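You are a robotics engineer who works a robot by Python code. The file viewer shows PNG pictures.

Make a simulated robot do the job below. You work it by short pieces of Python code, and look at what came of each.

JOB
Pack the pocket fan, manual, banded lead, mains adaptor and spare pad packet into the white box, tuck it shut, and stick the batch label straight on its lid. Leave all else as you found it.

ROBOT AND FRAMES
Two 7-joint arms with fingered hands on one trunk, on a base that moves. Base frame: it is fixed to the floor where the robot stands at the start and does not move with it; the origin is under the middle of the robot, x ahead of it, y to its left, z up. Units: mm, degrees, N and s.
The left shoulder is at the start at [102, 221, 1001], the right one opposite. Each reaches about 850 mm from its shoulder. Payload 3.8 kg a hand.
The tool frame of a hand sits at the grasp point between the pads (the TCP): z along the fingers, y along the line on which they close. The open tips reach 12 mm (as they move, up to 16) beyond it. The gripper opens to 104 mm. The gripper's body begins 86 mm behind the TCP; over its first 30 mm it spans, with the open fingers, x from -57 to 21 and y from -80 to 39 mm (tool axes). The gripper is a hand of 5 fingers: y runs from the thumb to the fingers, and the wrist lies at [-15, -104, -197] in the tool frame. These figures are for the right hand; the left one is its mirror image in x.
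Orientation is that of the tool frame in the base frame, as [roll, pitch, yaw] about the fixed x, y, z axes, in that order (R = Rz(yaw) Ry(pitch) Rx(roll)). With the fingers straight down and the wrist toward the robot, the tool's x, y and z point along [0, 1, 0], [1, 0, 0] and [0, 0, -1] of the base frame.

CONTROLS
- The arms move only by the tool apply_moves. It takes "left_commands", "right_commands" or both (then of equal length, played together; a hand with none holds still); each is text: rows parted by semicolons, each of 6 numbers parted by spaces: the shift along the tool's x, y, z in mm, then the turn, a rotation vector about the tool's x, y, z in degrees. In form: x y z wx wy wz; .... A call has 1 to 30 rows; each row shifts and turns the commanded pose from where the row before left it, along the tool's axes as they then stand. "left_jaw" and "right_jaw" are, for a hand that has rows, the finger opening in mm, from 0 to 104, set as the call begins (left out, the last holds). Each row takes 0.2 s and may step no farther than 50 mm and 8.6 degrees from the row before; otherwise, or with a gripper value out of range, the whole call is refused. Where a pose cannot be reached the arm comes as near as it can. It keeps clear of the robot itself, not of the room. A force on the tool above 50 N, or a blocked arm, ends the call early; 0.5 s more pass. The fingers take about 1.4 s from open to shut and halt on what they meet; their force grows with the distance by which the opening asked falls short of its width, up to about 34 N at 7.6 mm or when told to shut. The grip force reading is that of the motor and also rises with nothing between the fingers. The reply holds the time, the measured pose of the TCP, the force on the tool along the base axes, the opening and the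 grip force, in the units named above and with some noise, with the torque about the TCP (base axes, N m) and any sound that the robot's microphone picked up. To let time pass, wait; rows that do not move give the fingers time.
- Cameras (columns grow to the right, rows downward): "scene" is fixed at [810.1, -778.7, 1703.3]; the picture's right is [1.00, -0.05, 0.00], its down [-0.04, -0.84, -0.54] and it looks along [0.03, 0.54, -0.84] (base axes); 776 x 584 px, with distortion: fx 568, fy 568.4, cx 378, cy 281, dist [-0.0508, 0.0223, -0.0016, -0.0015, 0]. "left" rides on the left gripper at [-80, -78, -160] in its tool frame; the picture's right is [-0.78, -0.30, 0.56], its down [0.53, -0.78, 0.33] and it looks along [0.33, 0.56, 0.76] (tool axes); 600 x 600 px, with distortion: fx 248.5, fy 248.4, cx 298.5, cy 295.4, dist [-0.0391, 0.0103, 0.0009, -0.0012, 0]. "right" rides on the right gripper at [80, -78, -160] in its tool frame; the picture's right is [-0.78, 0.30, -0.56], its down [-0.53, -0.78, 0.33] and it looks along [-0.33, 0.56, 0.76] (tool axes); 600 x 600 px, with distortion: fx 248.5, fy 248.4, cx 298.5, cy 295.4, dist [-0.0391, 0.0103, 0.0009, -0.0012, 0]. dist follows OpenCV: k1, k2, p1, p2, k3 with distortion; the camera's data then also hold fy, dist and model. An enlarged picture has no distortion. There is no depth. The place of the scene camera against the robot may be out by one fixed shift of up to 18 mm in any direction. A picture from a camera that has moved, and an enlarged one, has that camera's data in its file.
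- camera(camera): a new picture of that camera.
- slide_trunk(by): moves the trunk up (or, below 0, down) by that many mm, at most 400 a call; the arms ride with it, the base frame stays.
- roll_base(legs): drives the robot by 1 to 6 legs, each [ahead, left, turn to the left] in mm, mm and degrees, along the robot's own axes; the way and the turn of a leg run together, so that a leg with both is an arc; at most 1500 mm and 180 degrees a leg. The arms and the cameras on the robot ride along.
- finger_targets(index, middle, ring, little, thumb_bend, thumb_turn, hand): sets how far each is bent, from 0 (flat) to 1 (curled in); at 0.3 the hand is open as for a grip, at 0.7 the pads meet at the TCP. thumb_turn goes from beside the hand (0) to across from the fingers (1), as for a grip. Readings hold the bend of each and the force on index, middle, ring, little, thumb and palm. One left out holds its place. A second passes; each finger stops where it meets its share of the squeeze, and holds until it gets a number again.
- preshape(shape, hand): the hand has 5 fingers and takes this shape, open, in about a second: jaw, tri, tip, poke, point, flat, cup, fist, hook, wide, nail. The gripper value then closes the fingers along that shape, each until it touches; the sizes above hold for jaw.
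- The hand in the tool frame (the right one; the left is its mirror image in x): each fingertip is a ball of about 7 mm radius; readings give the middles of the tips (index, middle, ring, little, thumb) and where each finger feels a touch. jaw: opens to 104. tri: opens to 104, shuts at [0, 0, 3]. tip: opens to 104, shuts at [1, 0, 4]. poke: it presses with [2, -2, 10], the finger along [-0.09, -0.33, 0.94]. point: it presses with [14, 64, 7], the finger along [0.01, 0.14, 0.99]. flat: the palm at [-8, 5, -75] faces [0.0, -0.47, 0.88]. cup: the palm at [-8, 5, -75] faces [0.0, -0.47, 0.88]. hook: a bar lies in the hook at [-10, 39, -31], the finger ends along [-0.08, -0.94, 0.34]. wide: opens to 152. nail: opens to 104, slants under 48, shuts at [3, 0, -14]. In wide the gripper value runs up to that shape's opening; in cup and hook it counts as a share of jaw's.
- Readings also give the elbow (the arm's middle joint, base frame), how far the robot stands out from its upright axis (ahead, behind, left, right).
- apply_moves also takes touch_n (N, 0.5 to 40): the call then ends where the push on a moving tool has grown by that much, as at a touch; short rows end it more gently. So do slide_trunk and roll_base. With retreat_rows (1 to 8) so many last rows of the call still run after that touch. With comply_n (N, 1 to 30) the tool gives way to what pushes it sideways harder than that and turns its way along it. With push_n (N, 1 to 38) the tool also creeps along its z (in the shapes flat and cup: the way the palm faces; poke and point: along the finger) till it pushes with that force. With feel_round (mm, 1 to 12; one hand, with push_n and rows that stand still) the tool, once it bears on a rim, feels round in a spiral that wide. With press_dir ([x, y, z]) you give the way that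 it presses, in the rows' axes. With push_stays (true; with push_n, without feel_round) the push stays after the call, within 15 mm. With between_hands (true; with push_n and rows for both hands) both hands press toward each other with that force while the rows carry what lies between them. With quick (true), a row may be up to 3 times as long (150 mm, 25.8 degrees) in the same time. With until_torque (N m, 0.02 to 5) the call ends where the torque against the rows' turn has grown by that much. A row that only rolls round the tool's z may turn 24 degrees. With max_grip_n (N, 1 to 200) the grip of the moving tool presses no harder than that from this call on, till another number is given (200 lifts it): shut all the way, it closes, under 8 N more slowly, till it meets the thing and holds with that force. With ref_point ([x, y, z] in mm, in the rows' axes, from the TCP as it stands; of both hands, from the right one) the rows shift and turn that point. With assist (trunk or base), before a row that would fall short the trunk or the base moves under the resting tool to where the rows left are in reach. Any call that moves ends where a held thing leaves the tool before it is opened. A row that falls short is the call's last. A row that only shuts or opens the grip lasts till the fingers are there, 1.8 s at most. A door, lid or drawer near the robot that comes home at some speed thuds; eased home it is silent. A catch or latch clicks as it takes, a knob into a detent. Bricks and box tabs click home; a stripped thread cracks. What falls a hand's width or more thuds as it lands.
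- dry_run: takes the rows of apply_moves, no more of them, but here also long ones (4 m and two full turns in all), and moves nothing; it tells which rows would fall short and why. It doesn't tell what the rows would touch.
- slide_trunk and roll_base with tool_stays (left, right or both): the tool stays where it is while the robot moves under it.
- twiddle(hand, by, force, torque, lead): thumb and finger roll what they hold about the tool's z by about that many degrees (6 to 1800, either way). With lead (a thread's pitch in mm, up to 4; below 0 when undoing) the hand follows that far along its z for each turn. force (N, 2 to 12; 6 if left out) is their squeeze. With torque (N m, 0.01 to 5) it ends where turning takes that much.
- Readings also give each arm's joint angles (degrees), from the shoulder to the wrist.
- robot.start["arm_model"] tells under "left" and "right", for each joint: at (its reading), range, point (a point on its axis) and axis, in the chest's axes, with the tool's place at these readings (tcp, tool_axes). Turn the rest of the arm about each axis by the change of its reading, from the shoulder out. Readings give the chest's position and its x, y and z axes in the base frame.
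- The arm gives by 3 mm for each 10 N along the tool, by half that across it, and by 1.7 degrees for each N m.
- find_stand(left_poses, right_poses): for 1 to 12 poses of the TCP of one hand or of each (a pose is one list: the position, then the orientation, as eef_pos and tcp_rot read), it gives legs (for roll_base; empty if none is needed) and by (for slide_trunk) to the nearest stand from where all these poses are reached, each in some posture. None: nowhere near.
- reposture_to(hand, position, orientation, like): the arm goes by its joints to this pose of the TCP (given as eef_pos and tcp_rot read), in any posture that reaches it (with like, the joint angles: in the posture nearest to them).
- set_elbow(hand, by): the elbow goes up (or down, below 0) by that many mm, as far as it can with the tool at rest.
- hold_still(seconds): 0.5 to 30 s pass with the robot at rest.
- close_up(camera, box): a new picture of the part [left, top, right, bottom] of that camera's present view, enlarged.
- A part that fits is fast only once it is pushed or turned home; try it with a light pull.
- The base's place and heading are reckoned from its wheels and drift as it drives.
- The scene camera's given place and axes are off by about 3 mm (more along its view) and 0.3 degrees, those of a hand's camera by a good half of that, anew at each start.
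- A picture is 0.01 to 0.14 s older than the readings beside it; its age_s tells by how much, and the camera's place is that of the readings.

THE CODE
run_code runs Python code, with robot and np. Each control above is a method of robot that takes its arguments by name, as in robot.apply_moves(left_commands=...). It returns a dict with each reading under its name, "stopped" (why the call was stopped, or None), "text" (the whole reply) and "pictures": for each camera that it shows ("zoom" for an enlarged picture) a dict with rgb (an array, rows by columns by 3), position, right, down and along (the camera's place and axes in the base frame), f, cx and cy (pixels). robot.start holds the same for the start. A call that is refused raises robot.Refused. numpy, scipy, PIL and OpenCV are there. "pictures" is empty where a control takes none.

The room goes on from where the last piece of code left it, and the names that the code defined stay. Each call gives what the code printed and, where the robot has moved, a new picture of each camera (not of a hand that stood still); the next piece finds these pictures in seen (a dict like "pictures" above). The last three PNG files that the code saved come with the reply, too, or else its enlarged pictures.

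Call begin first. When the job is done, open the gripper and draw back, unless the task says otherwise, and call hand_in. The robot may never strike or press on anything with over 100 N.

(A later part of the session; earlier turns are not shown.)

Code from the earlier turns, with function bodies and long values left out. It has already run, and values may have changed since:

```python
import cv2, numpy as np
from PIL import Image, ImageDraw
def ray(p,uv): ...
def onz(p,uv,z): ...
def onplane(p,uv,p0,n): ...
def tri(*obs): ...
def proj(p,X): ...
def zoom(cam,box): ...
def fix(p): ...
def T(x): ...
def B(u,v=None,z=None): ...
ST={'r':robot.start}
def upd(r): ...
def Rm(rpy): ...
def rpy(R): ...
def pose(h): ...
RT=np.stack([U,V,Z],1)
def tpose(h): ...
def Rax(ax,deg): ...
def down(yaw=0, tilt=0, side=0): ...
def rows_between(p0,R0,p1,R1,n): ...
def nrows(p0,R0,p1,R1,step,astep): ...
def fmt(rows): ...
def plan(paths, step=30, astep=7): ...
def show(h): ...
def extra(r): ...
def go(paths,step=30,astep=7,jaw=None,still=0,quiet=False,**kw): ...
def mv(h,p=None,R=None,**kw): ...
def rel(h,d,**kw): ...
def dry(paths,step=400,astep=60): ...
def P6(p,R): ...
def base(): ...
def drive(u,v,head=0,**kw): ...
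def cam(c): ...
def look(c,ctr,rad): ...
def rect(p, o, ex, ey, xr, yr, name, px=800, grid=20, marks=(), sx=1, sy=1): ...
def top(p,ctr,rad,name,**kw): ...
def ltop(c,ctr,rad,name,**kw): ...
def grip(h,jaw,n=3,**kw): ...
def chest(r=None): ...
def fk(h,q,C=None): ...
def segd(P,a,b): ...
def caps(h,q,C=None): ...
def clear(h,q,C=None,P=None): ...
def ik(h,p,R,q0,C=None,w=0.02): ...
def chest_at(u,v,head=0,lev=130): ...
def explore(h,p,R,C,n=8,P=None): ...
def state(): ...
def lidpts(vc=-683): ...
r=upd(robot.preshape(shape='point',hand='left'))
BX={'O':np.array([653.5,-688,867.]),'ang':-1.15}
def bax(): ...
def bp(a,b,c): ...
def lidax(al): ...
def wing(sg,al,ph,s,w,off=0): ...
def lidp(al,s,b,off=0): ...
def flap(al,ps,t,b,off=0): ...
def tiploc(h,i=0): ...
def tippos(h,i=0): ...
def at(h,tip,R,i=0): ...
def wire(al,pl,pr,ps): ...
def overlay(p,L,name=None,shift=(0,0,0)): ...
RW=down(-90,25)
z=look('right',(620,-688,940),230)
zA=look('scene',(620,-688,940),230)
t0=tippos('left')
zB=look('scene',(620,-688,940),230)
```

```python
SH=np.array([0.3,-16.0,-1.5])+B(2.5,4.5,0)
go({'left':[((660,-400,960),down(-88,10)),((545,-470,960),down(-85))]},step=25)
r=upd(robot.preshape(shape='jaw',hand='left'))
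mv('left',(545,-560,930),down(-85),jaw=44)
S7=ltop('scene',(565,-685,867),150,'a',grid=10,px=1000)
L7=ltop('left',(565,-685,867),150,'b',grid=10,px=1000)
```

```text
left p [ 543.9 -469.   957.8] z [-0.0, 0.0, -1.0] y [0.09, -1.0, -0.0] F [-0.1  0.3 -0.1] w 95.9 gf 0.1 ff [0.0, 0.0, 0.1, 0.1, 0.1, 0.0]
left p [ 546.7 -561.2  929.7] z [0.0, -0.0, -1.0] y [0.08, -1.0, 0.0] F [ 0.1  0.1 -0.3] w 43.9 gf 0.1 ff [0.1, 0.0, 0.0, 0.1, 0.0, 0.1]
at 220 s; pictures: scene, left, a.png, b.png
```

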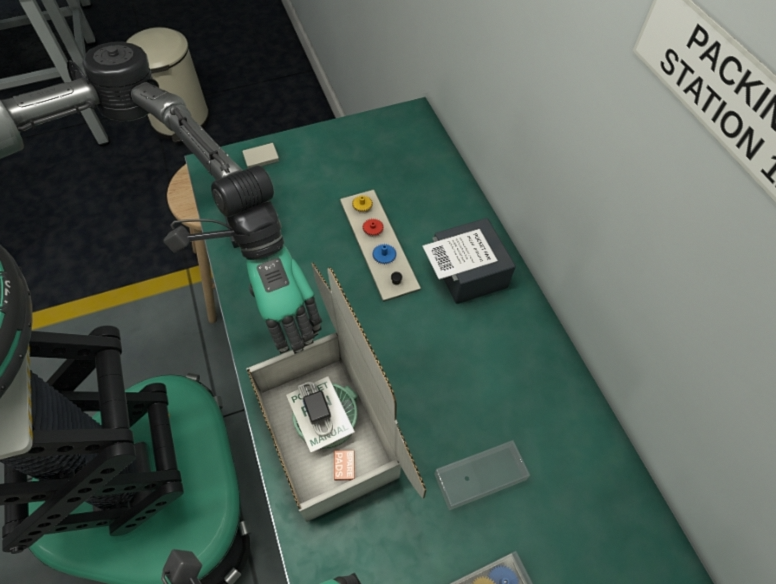

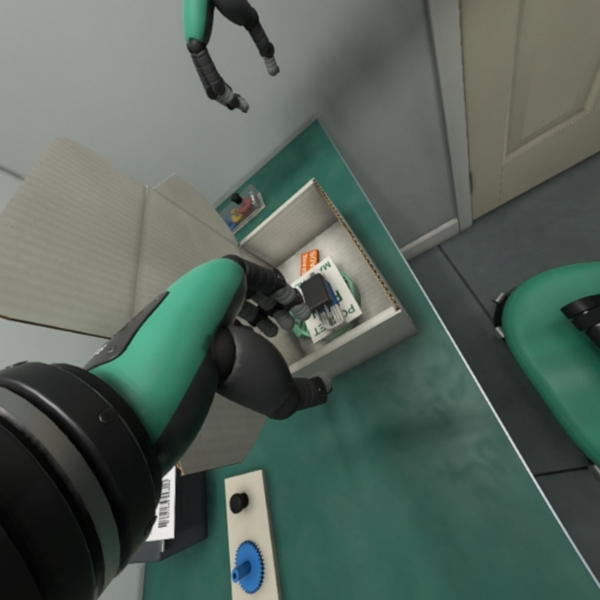

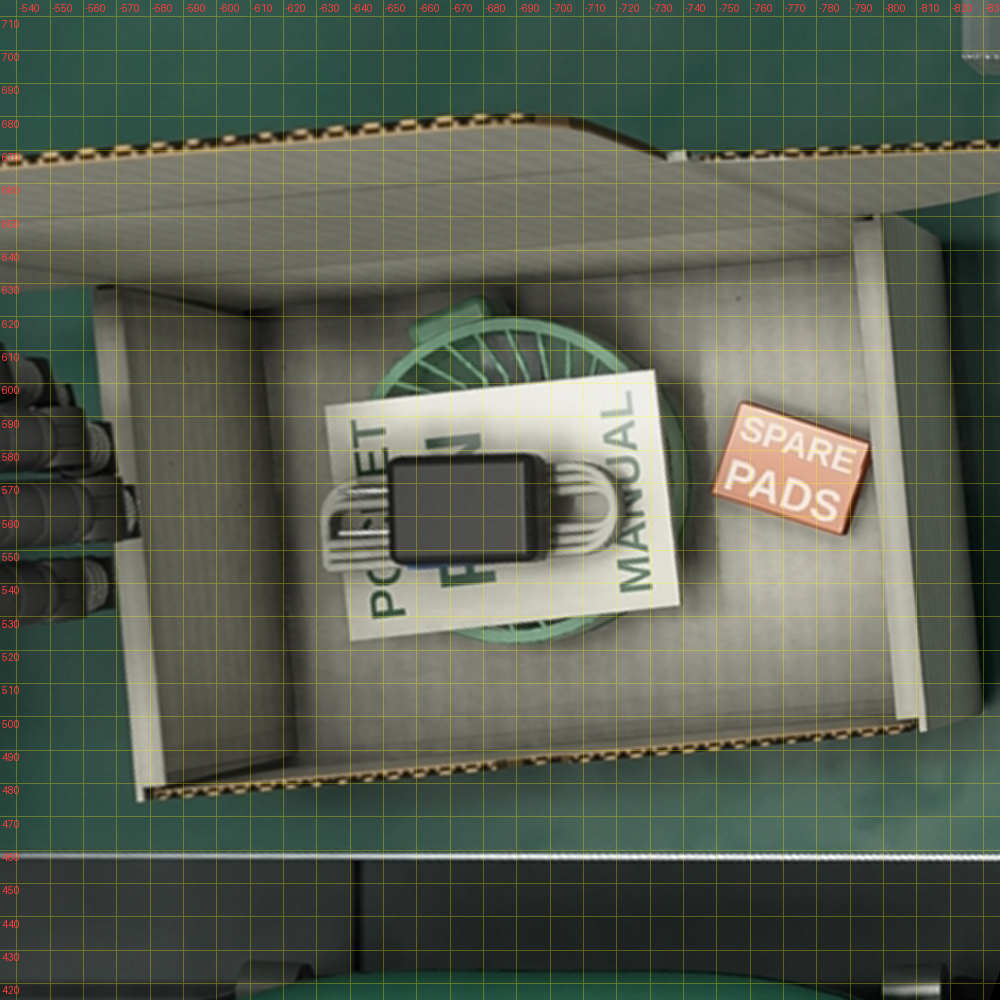

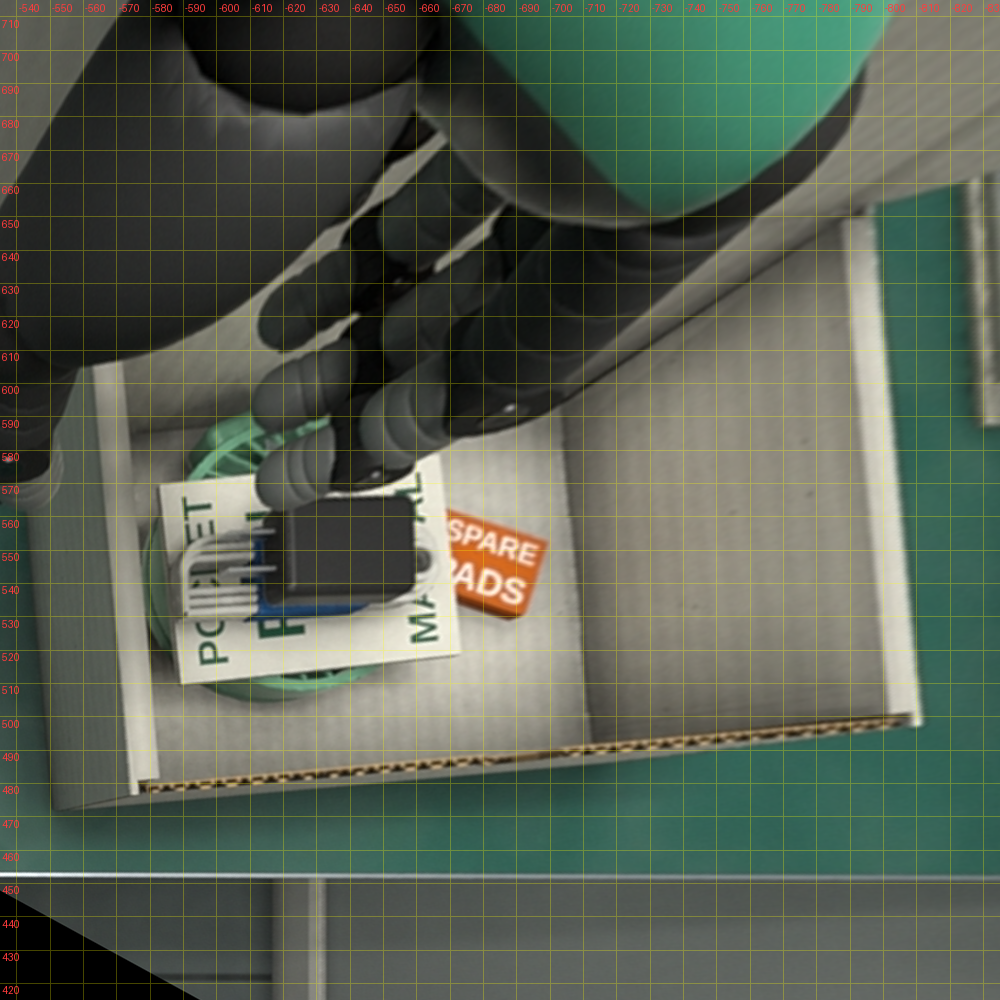

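```python
BX={'O':np.array([640.4,-679.2,867.]),'ang':5.05}
mv('left',bp(-90,114,40),down(-85),step=15)
mv('left',bp(-90,114,-11),down(-85),step=5,touch_n=3)
grip('left',0,n=6,max_grip_n=20)
BX={'O':np.array([665,-500,867.]),'ang':0}
p=tpose('left')[0]
mv('left',bp(-90,114,p[2]-867),down(-90),step=7,still=2)
print(ST['r'].get('left_touch'))
S8=ltop('scene',(590,-500,867),150,'a',grid=10,px=1000)
```

```text
left p [ 541.8 -573.1  906.9] z [0.0, 0.0, -1.0] y [0.09, -1.0, -0.0] F [ 0.6 -0.8  0.2] w 43.9 gf 0.1 ff [0.0, 0.0, 0.0, 0.0, 0.0, 0.1]
left p [ 539.  -572.8  857.2] z [0.0, -0.0, -1.0] y [0.09, -1.0, 0.0] F [0.  0.5 0.7] w 43.9 gf 0.0 ff [0.1, 0.0, 0.0, 0.0, 0.0, 0.0]
left p [ 538.2 -573.6  857.7] z [0.0, -0.0, -1.0] y [0.08, -1.0, 0.0] F [ 1.1 -1.9  1. ] w 5.1 gf 20.9 ff [9.8, 5.7, 1.2, 3.3, 18.0, 0.0]
  tips [[-5.7, 10.0, 4.1], [10.9, 9.8, 3.8], [27.6, 10.6, -1.2], [42.7, 9.4, -11.9], [0.4, -9.1, 1.6]] touch [[-6.0, 5.8, 4.1], [11.3, 5.2, 3.5], [27.5, 5.2, 0.2], [42.8, 5.5, -11.0], [-0.7, -4.4, 2.6]] None
left p [ 575.  -385.   857.2] z [0.0, -0.0, -1.0] y [0.01, -1.0, 0.0] F [ 0.3 -2.1  1.1] w 4.6 gf 19.8 ff [9.7, 6.1, 1.3, 2.0, 17.3, 0.1]
[[-6.3, 6.1, 3.9], [10.3, 4.9, 3.9], [27.1, 3.9, -1.2], [42.2, 2.7, -11.4], [0.4, -4.4, 2.8]]
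at 233 s; pictures: scene, left, a.png
```

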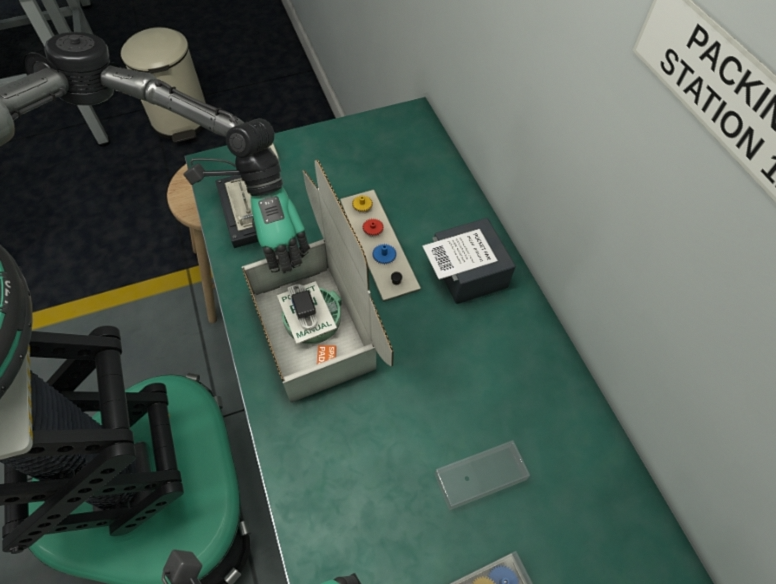

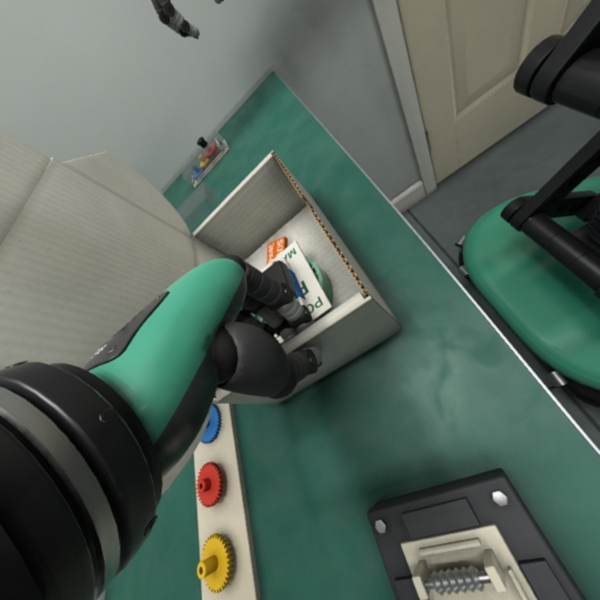

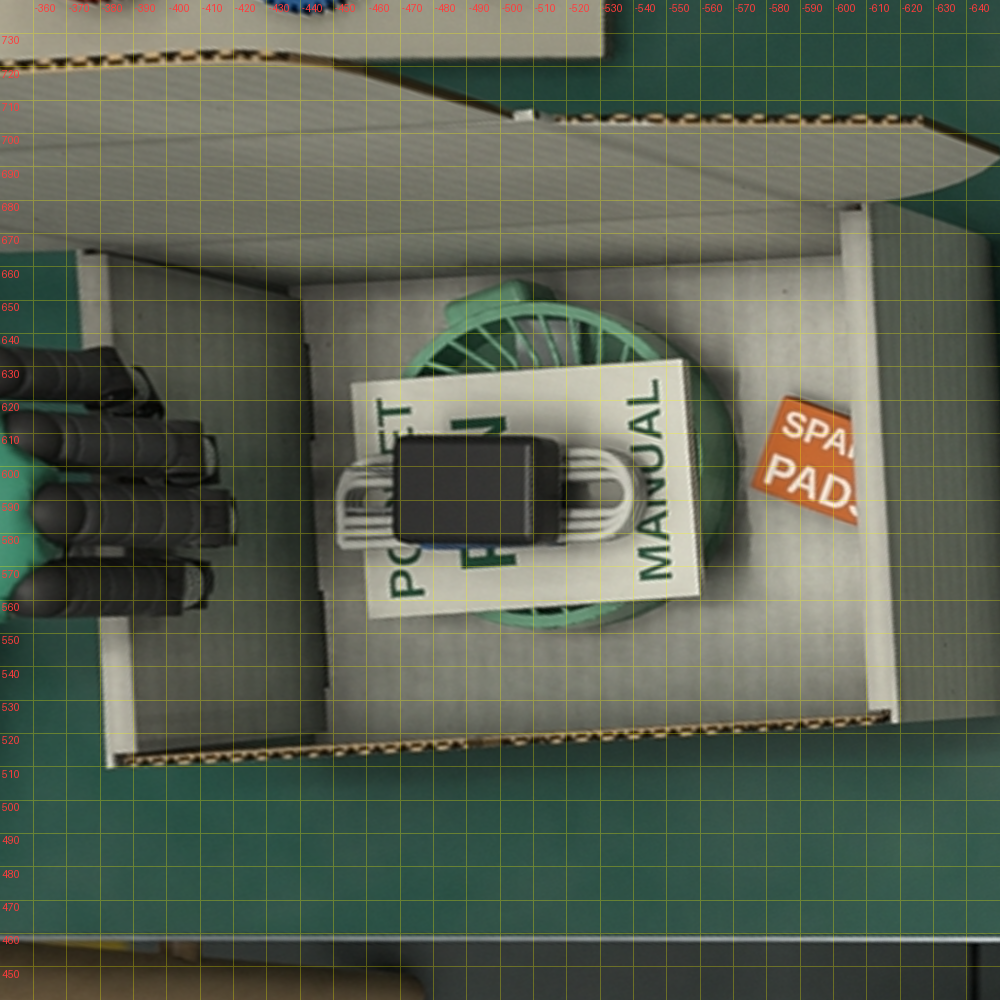

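```python
mv('left',tpose('left')[0]+(0,0,0),down(-95),astep=1,still=2)
grip('left',44,n=3)
mv('left',tpose('left')[0]+(-5,0,70),down(-90),step=15)
mv('left',(560,-280,960),down(-90,15),step=25)
mv('right',(512,-560,930),down(0),step=25,jaw=44);state()
S9=ltop('scene',(590,-500,867),150,'a',grid=10,px=1000)
R9=ltop('right',(590,-500,867),150,'b',grid=10,px=1000)
```

```text
left p [ 574.9 -385.   857.2] z [-0.01, 0.0, -1.0] y [-0.09, -1.0, 0.0] F [-0.8 -0.3  0.8] w 4.5 gf 20.6 ff [10.9, 5.6, 0.3, 0.1, 16.9, 0.1]
left p [ 575.2 -385.   856.8] z [-0.01, 0.0, -1.0] y [-0.09, -1.0, -0.0] F [-0.1 -0.7  0.1] w 40.5 gf 0.1 ff [0.0, 0.0, 0.1, 0.1, 0.1, 0.0]
  tips [[-5.9, 28.7, 5.4], [11.5, 29.1, 3.7], [28.2, 28.1, 1.1], [41.8, 32.8, -12.6], [0.6, -29.0, 2.9]] touch None None
left p [ 570.9 -385.4  926.1] z [-0.0, 0.0, -1.0] y [0.0, -1.0, -0.0] F [ 0.4 -0.5 -0.3] w 40.5 gf 0.0 ff [0.1, 0.0, 0.0, 0.0, 0.1, 0.0]
left p [ 558.9 -279.   960.4] z [0.0, -0.26, -0.97] y [-0.0, -0.97, 0.26] F [ 0.6 -0.2  0.1] w 40.5 gf 0.1 ff [0.0, 0.1, 0.1, 0.0, 0.0, 0.0]
right p [ 512.  -558.5  930.8] z [-0.0, 0.0, -1.0] y [1.0, -0.0, -0.0] F [ 0.8 -0.2 -0.3] w 43.9 gf 0.1 ff [0.0, 0.0, 0.0, 0.1, 0.1, 0.0]
base (array([ 101.1, -473.5]), 0.0) trunk [-233.0, 223.0] out [522.0, 382.0, 554.0, 473.0]
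  left [78.1, 69.1, -71.2, 100.2, 130.5, -67.8, -69.1] elbow [ 276.6   11.  1116.5] {'upper': 540, 'fore': 366, 'wrist': 233, 'cam': 371, 'stalk': 348, 'wallR': 809, 'table': 221}
  right [67.0, 46.3, -66.5, 135.6, 38.7, -97.6, 75.3] elbow [ 339.6 -884.9 1049.9] {'upper': 265, 'fore': 214, 'wrist': 114, 'cam': 222, 'stalk': 205, 'wallR': 173, 'table': 197}
at 243 s; pictures: scene, right, left, a.png, b.png
```

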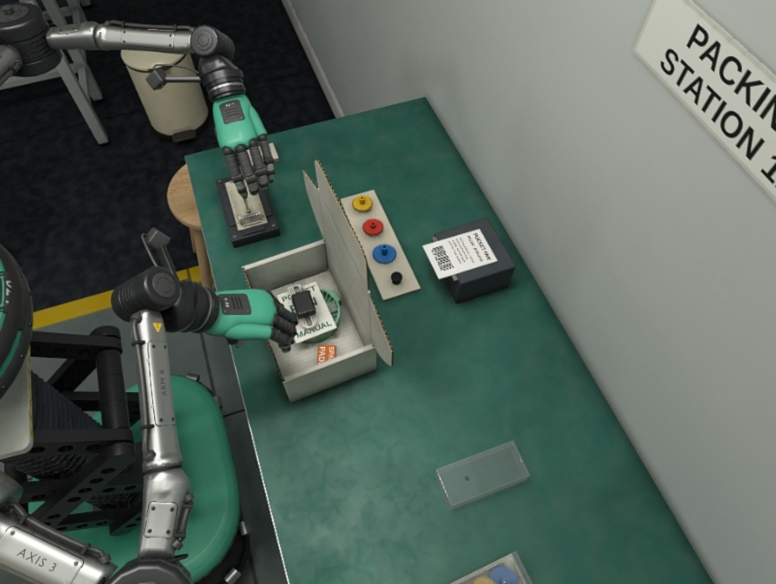

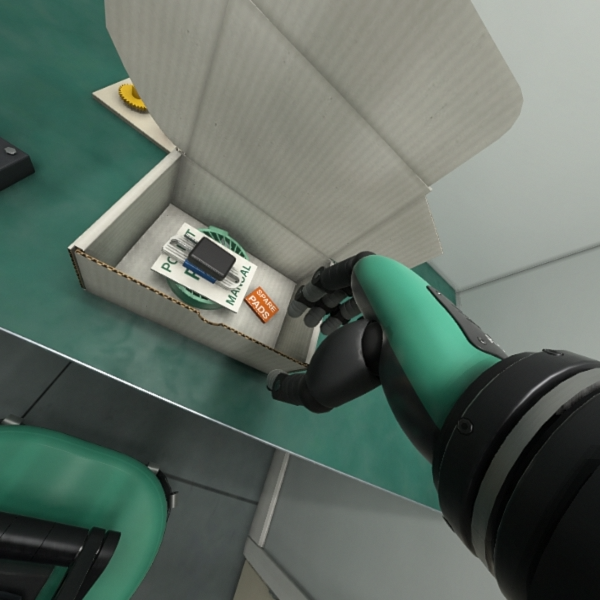

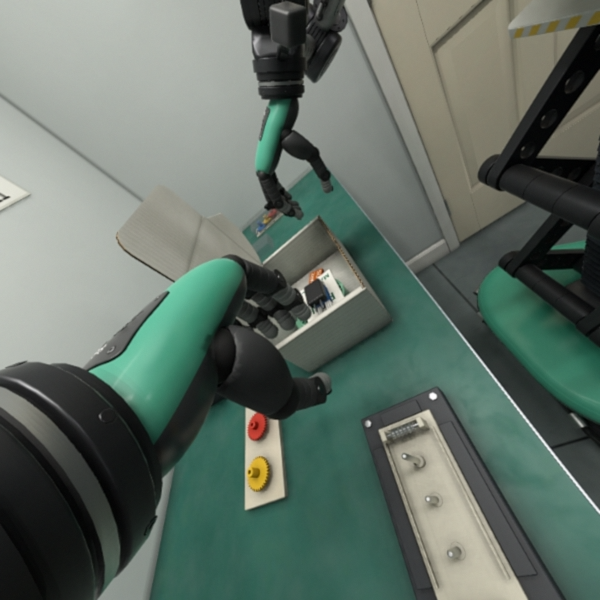

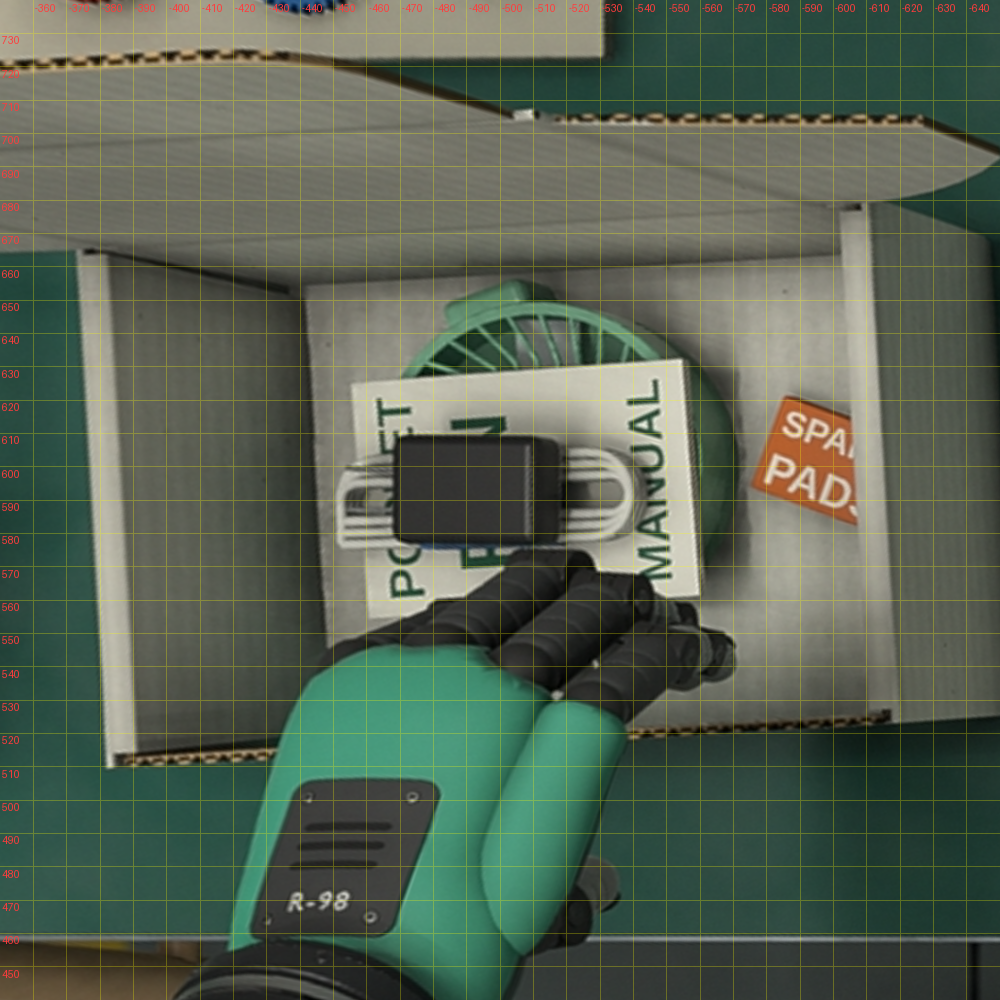

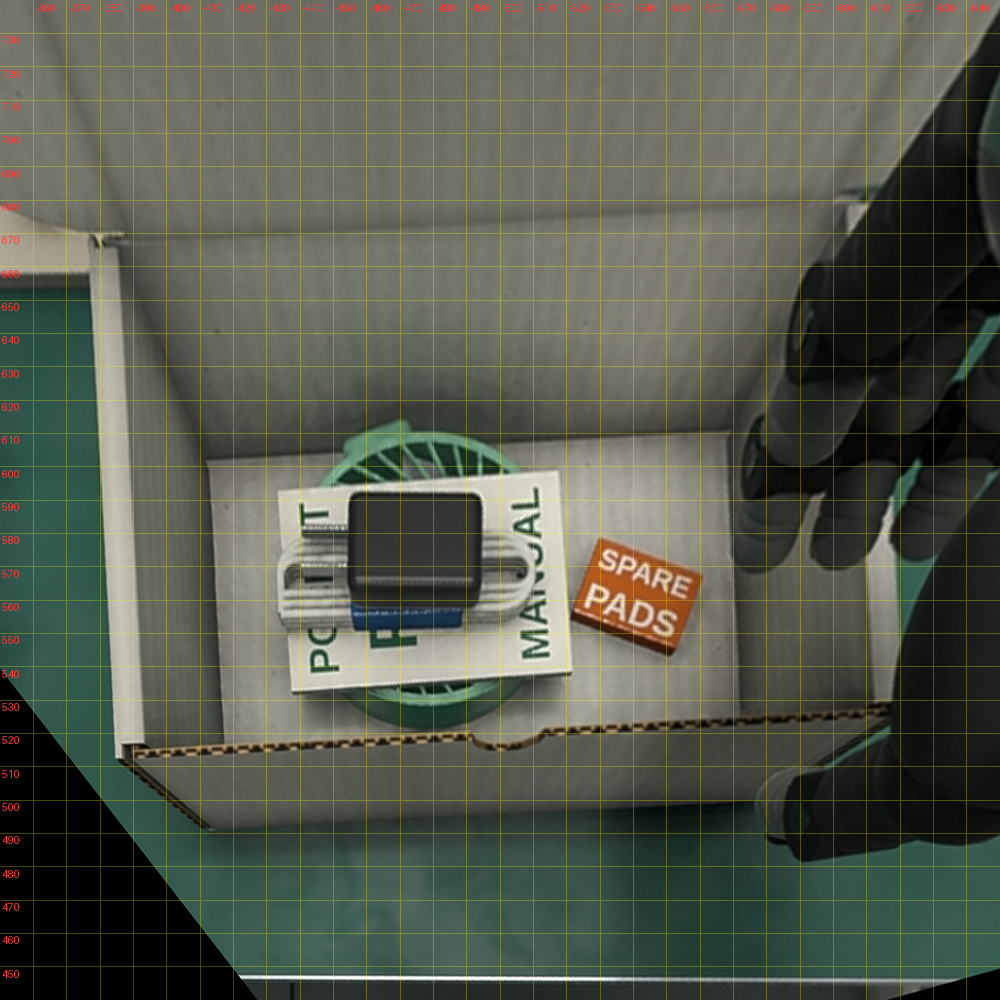

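```python
BX={'O':np.array([672,-493.3,867.]),'ang':3.3}
RH=down(3.3)
mv('right',bp(-153,-28,30),RH,step=15)
mv('right',bp(-153,-28,-16),RH,step=5,touch_n=3)
grip('right',0,n=6,max_grip_n=34)
r=upd(robot.apply_moves(right_commands=fmt([np.zeros(6)]*8),push_n=20,push_stays=True));extra(r);show('right');print(r.get('right_touch'))
r=upd(robot.preshape(shape='point',hand='left'));show('right');state()
```

```text
right p [ 521.1 -531.4  898.8] z [0.0, 0.0, -1.0] y [1.0, 0.05, 0.0] F [-0.9 -0.  -0.1] w 43.9 gf 0.1 ff [0.0, 0.0, 0.0, 0.1, 0.0, 0.0]
right p [ 520.1 -531.2  849.3] z [0.0, 0.0, -1.0] y [1.0, 0.06, 0.0] F [-0.9  0.2  0.4] w 43.9 gf 0.0 ff [0.0, 0.0, 0.1, 0.0, 0.0, 0.1]
right p [ 519.9 -530.7  849.1] z [0.0, -0.0, -1.0] y [1.0, 0.07, 0.0] F [ 0.6 -0.2 -0.9] w 0.0 gf 33.8 ff [20.5, 7.4, 2.4, 2.1, 32.6, 0.1]
  tips [[7.1, 3.5, 3.7], [-12.3, 3.7, 3.4], [-27.3, 4.2, -1.0], [-42.4, 2.5, -12.9], [-0.4, -7.9, 2.3]] touch [[7.2, -0.3, 3.5], [-11.6, 0.0, 3.9], [-26.4, -0.2, -1.2], [-43.1, -2.4, -12.1], [-0.2, -4.6, 2.5]] None
right p [ 520.8 -530.2  848.7] z [0.01, 0.0, -1.0] y [1.0, 0.07, 0.01] F [-2.4 -3.1 19.6] w 0.0 gf 33.0 ff [21.4, 8.0, 3.1, 1.9, 36.9, 0.0]
[[6.9, -1.2, 4.2], [-12.3, -1.1, 2.9], [-27.7, -1.9, -1.1], [-43.5, -1.9, -13.6], [0.0, -4.0, 2.3]]
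right p [ 520.8 -530.2  848.8] z [0.01, 0.0, -1.0] y [1.0, 0.07, 0.01] F [-3.3 -2.6 19.8] w 0.0 gf 33.3 ff [21.5, 8.0, 3.1, 1.8, 37.2, 0.1]
base (array([ 101. , -473.6]), 0.0) trunk [-233.0, 223.0] out [519.0, 382.0, 553.0, 456.0]
  left [77.8, 69.1, -71.3, 100.1, 130.6, -67.6, -69.4] elbow [ 275.4    8.  1118.5] {'upper': 544, 'fore': 368, 'wrist': 235, 'cam': 374, 'stalk': 351, 'wallR': 810, 'table': 223}
  right [60.2, 42.5, -75.9, 127.9, 24.8, -86.8, 75.0] elbow [ 332.8 -869.3 1018.7] {'upper': 268, 'fore': 206, 'wrist': 104, 'cam': 203, 'stalk': 197, 'wallR': 190, 'table': 115}
at 253 s; pictures: scene, right, left
```

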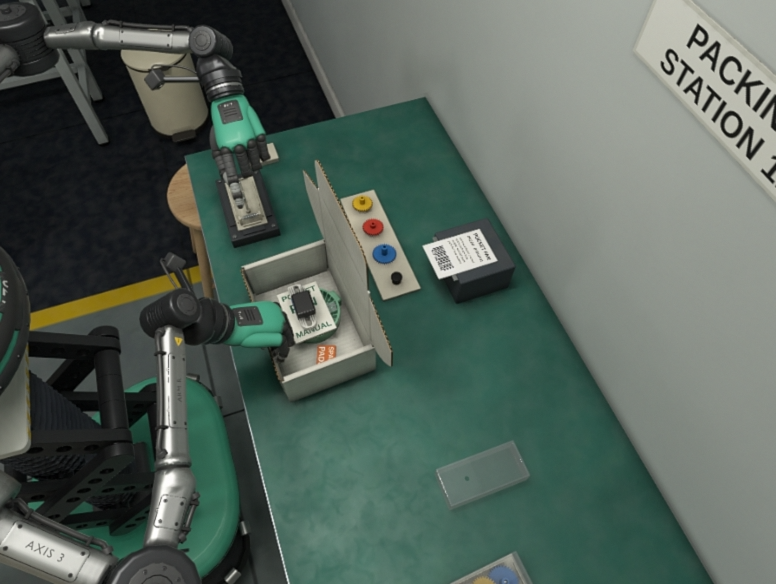

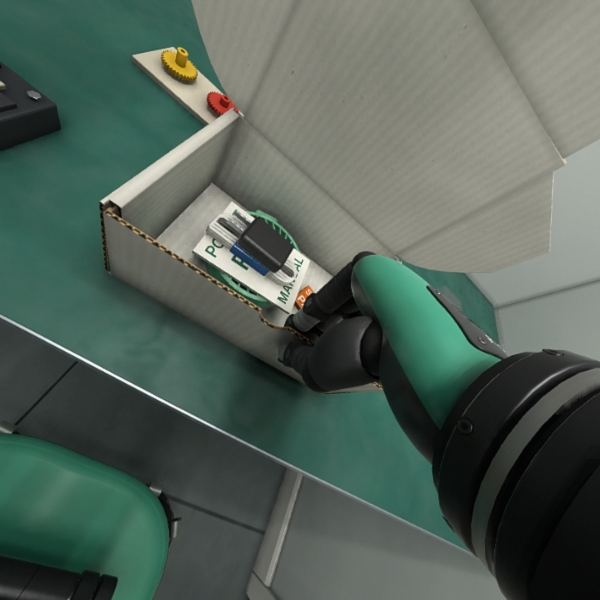

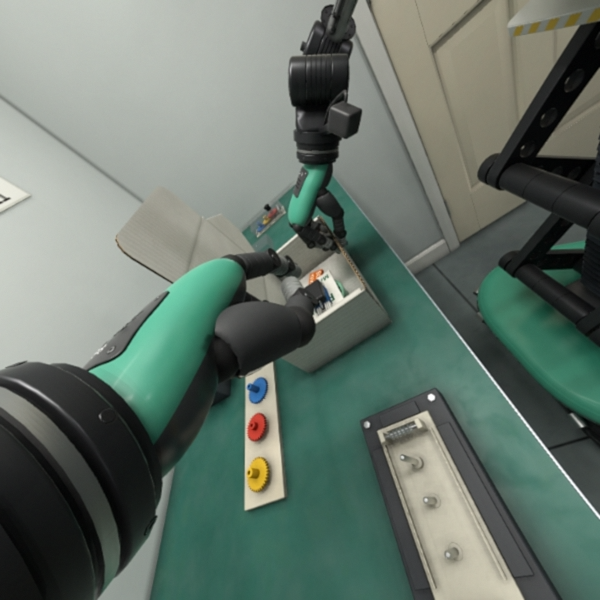

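```python
RW=down(-80,25)
ap=[at('left',(600,-250,935),RW),at('left',(690,-255,928),RW),at('left',wing(1,92,0,58,60,22),RW)]
dry({'left':ap})
go({'left':ap},step=25)
for ph in (10,20,30,45):
    go({'left':[at('left',wing(1,88,ph,58,60,8.5),RW)]},step=5,still=2)
    print('   tip',tippos('left'),ST['r'].get('left_touch'),'R',RT.T@np.array(ST['r']['right_contact_force']))
zA=look('scene',(620,-490,940),200);overlay(zA,wire(85,45,0,0),'a')
```

```text
every row is in reach
left fingertips at the last pose, as now bent (base frame): [[753.0, -115.0, 923.0], [734.0, -26.0, 937.0], [746.0, -14.0, 940.0], [757.0, -8.0, 943.0], [732.0, -80.0, 932.0]]
left p [ 691.8 -267.4  892.6] z [0.07, -0.42, -0.91] y [0.16, -0.89, 0.42] F [-0.1  0.7  0.5] w 0.3 gf 0.0 ff [0.0, 0.0, 0.0, 0.0, 0.1, 0.0]
left p [ 662.4 -270.3  897.9] z [0.07, -0.42, -0.91] y [0.16, -0.89, 0.42] F [ 0.9 -0.3 -0.7] w 96.1 gf 0.0 ff [1.2, 0.1, 0.0, 0.0, 0.1, 0.0]
   tip [ 658.9 -327.9  924.5] [[-20.5, 62.0, 0.0], None, None, None, None] R [-3.2 -1.1 19.6]
left p [ 651.9 -272.4  899. ] z [0.08, -0.41, -0.91] y [0.16, -0.89, 0.42] F [ 1.6  0.4 -0.3] w 96.1 gf 0.1 ff [2.2, 0.0, 0.0, 0.0, 0.0, 0.0]
   tip [ 648.5 -330.1  925.5] [[-18.8, 66.4, 4.1], None, None, None, None] R [-3.5 -1.1 19.9]
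left p [ 641.2 -276.7  896.8] z [0.07, -0.42, -0.91] y [0.16, -0.89, 0.42] F [ 1.6  1.3 -0.6] w 0.1 gf 0.1 ff [2.0, 0.0, 0.1, 0.0, 0.1, 0.0]
   tip [ 637.5 -335.5  923.6] [[-19.0, 69.7, 5.2], None, None, None, None] R [-2.7 -1.5 19.6]
left p [ 629.2 -284.6  898.5] z [0.08, -0.42, -0.91] y [0.16, -0.89, 0.42] F [ 1.8  1.2 -0.3] w 0.1 gf 0.0 ff [2.2, 0.0, 0.0, 0.0, 0.1, 0.0]
   tip [ 625.6 -343.4  925.3] [[-19.8, 67.6, 5.0], None, None, None, None] R [-3.1 -1.4 19. ]
at 263 s; pictures: scene, left, a.png
```

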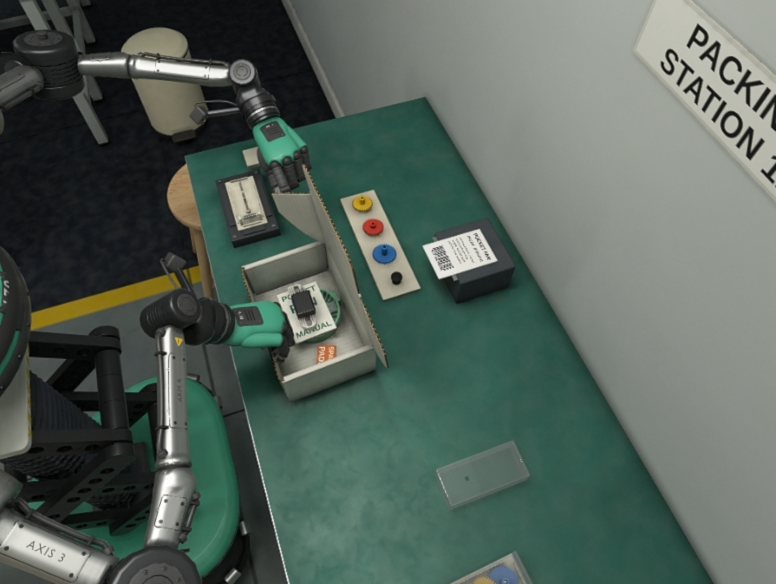

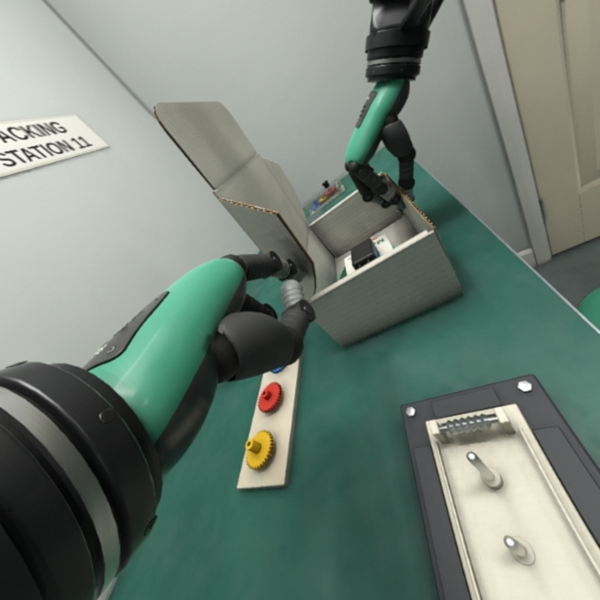

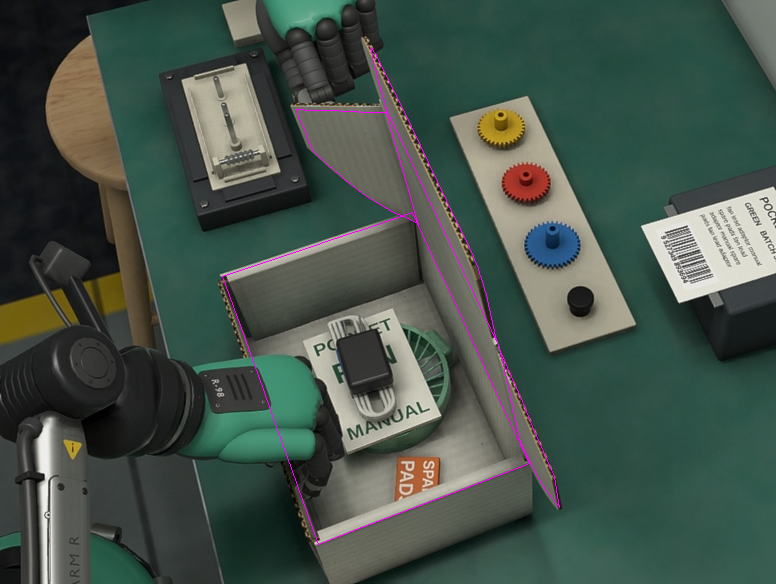

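```python
RW2=down(-65,30)
go({'left':[at('left',wing(1,89,60,60,60,8.5),RW),at('left',wing(1,90,75,62,60,8.5),down(-75,27)),at('left',wing(1,91,90,65,60,8.5),down(-70,30)),at('left',wing(1,92,105,68,60,8.5),RW2)]},step=5,still=2)
print('   tip',tippos('left'),ST['r'].get('left_touch'),'R',RT.T@np.array(ST['r']['right_contact_force']))
zA=look('scene',(620,-490,940),170);a=overlay(zA,wire(92,105,0,0))
go({'left':[at('left',wing(1,92,70,68,60,12),RW2)]},step=6,still=3)
zB=look('scene',(620,-490,940),170);b=overlay(zB,wire(91,90,0,0))
Image.fromarray(np.vstack([a,b])).save('a.png')
zC=look('right',(620,-420,940),150);overlay(zC,wire(91,90,0,0),'b')
```

```text
left p [ 597.1 -344.9  904.9] z [0.21, -0.45, -0.87] y [0.36, -0.79, 0.5] F [-0.9  1.   0.1] w 0.1 gf 0.0 ff [1.3, 0.0, 0.0, 0.0, 0.0, 0.0]
   tip [ 607.4 -400.   937.7] [[-11.8, 69.4, 4.6], None, None, None, None] R [-2.4 -1.6 19.3]
left p [ 604.  -306.2  903.8] z [0.2, -0.45, -0.87] y [0.36, -0.79, 0.5] F [-0.4  0.2  0.1] w 96.1 gf 0.0 ff [0.2, 0.1, 0.0, 0.0, 0.0, 0.0]
at 269 s; pictures: scene, left, a.png, b.png
```

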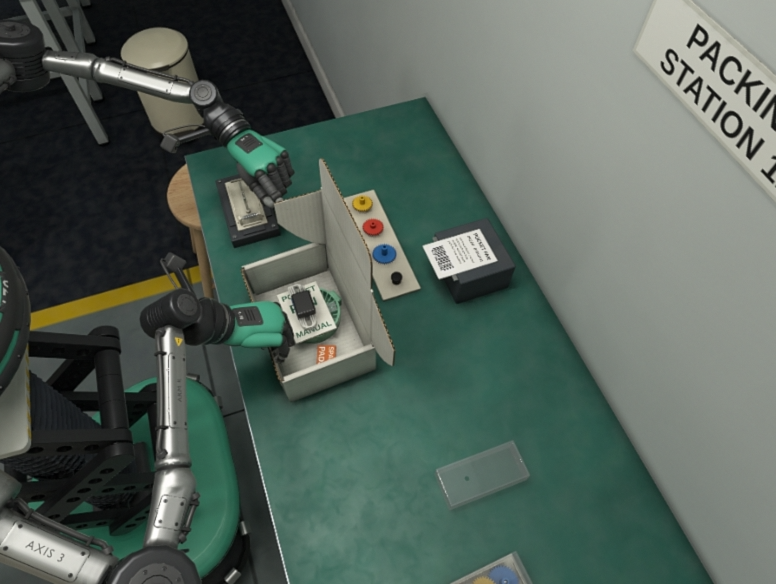

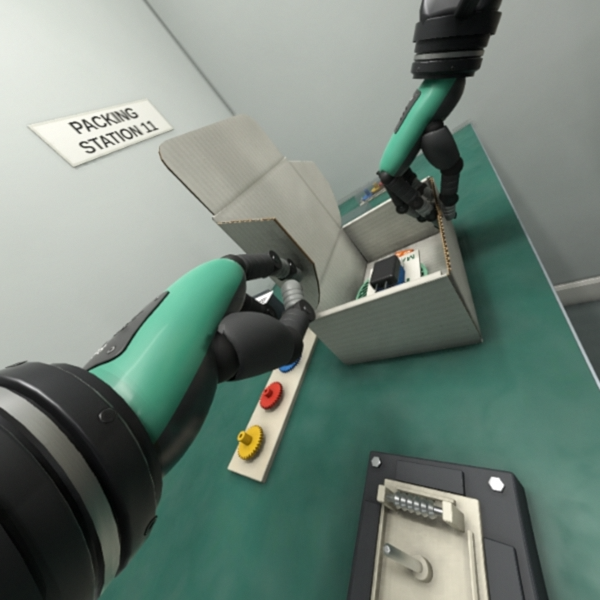

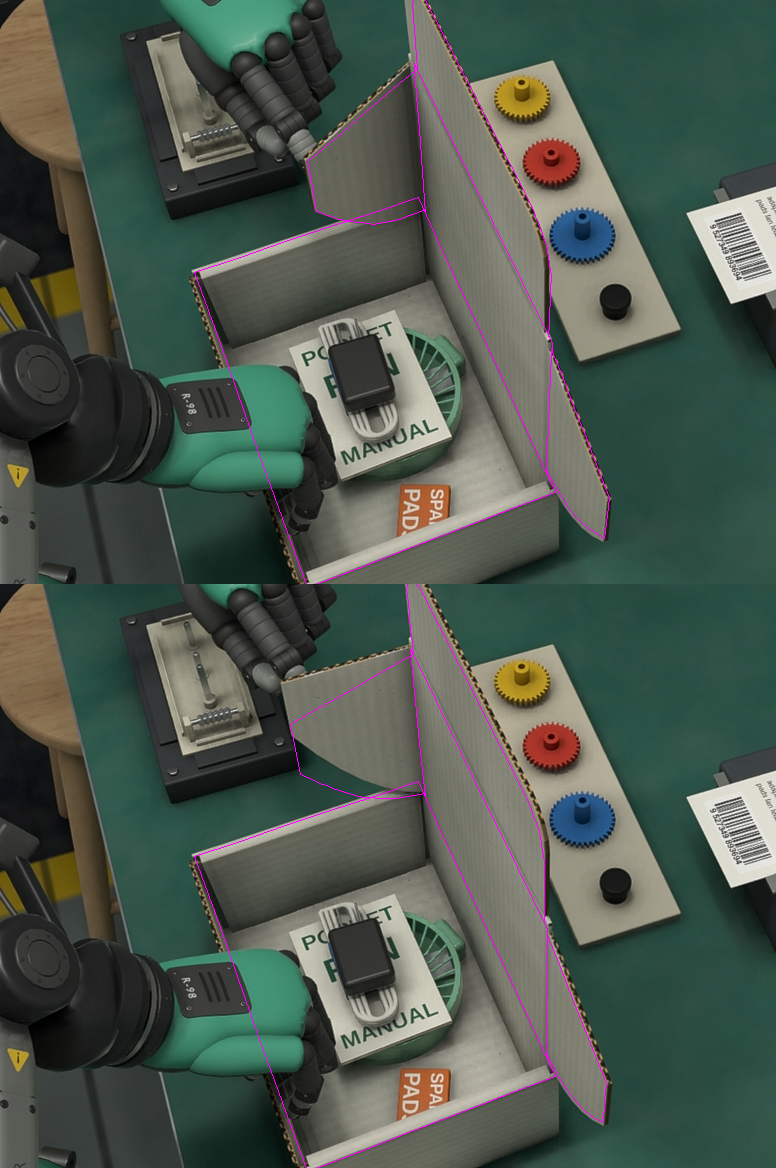

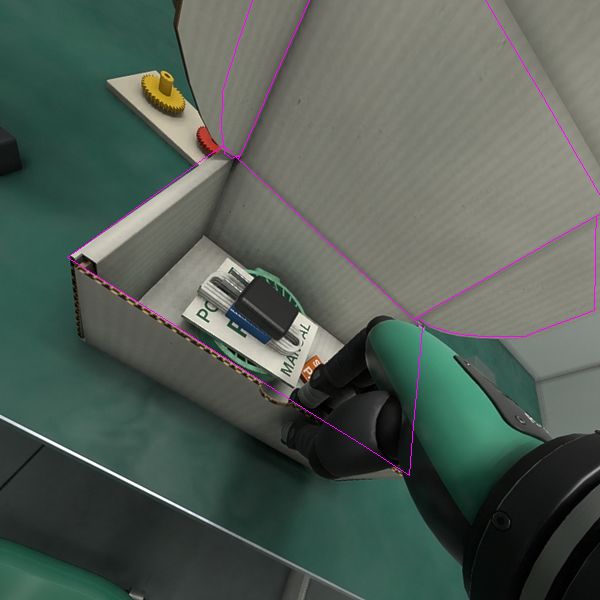

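```python
def wingang(p,uv,sg,al,s=113,w=78):
    phs=np.arange(-10,181,1.);e=[np.linalg.norm(proj(p,B(wing(sg,al,ph,s,w)))[0]-uv) for ph in phs]
    return phs[np.argmin(e)],round(min(e),1)
go({'left':[at('left',wing(1,92,40,68,60,12),down(-75,28))]},step=6,still=3)
zB=look('scene',(620,-490,940),170)
L=wire(91,60,0,0)
for ph in (50,70): L.append(wire(91,ph,0,0)[2])
overlay(zB,L,'a')
print(ST['r'].get('left_touch'))
```

```text
left p [ 634.5 -279.9  907.8] z [0.12, -0.46, -0.88] y [0.23, -0.85, 0.47] F [ 0.   0.4 -0.4] w 96.1 gf 0.0 ff [0.0, 0.1, 0.0, 0.1, 0.1, 0.1]
None
at 271 s; pictures: scene, left, a.png
```

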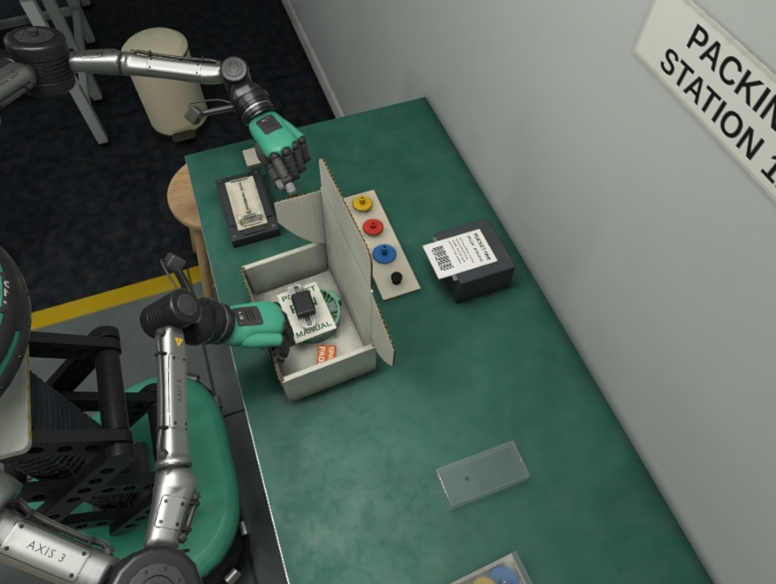

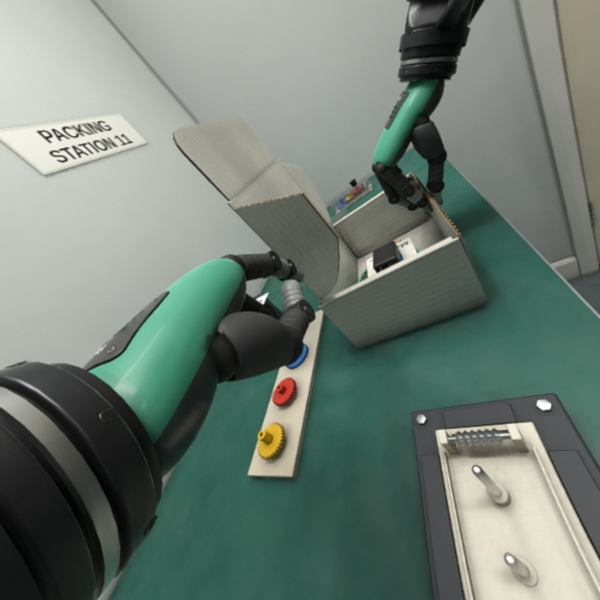

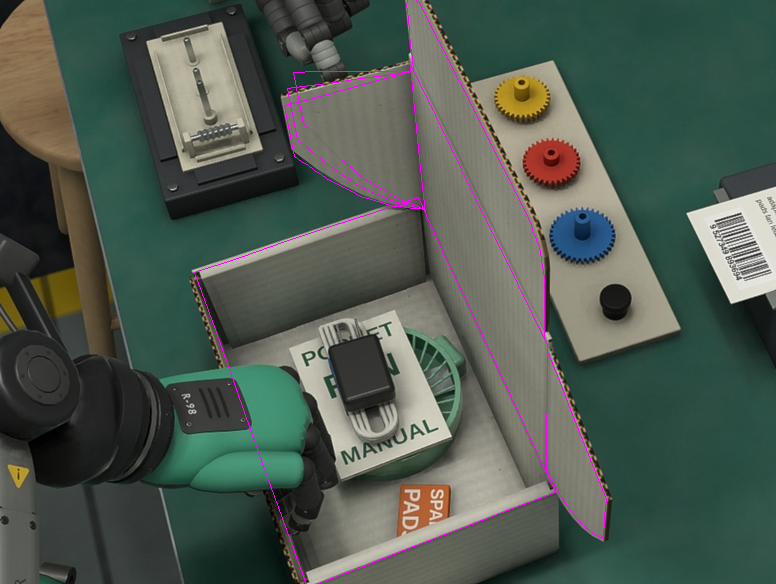

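```python
def Rwl(ph): return down(np.interp(ph,[40,90,140],[-75,-65,-42]),30)
go({'left':[at('left',wing(1,91.5,ph,68,60,8.5),Rwl(ph)) for ph in (60,75,90,105,120,130,140)]},step=7,astep=4,still=2)
print('   tip',tippos('left'),ST['r'].get('left_touch'),'R',RT.T@np.array(ST['r']['right_contact_force']))
zA=look('scene',(620,-490,940),170);a=overlay(zA,wire(92,140,0,0))
go({'left':[at('left',wing(1,91.5,ph,68,60,10),Rwl(ph)) for ph in (120,100,80,65)]},step=7,astep=4,still=3)
zB=look('scene',(620,-490,940),170);b=overlay(zB,wire(91,95,0,0))
Image.fromarray(np.vstack([a,b])).save('a.png')
```

```text
left p [ 594.3 -385.6  905.5] z [0.38, -0.33, -0.87] y [0.65, -0.58, 0.5] F [-0.2  2.2  0. ] w 96.1 gf 0.0 ff [2.2, 0.0, 0.0, 0.0, 0.0, 0.0]
   tip [ 626.2 -430.   935.7] [[-9.8, 66.9, 6.7], None, None, None, None] R [-3.9 -3.2 20.4]
left p [ 608.1 -304.3  906. ] z [0.17, -0.47, -0.87] y [0.29, -0.82, 0.5] F [-0.5 -1.3 -0.8] w 96.1 gf 0.1 ff [0.0, 0.1, 0.0, 0.1, 0.0, 0.0]
at 280 s; pictures: scene, left, a.png
```

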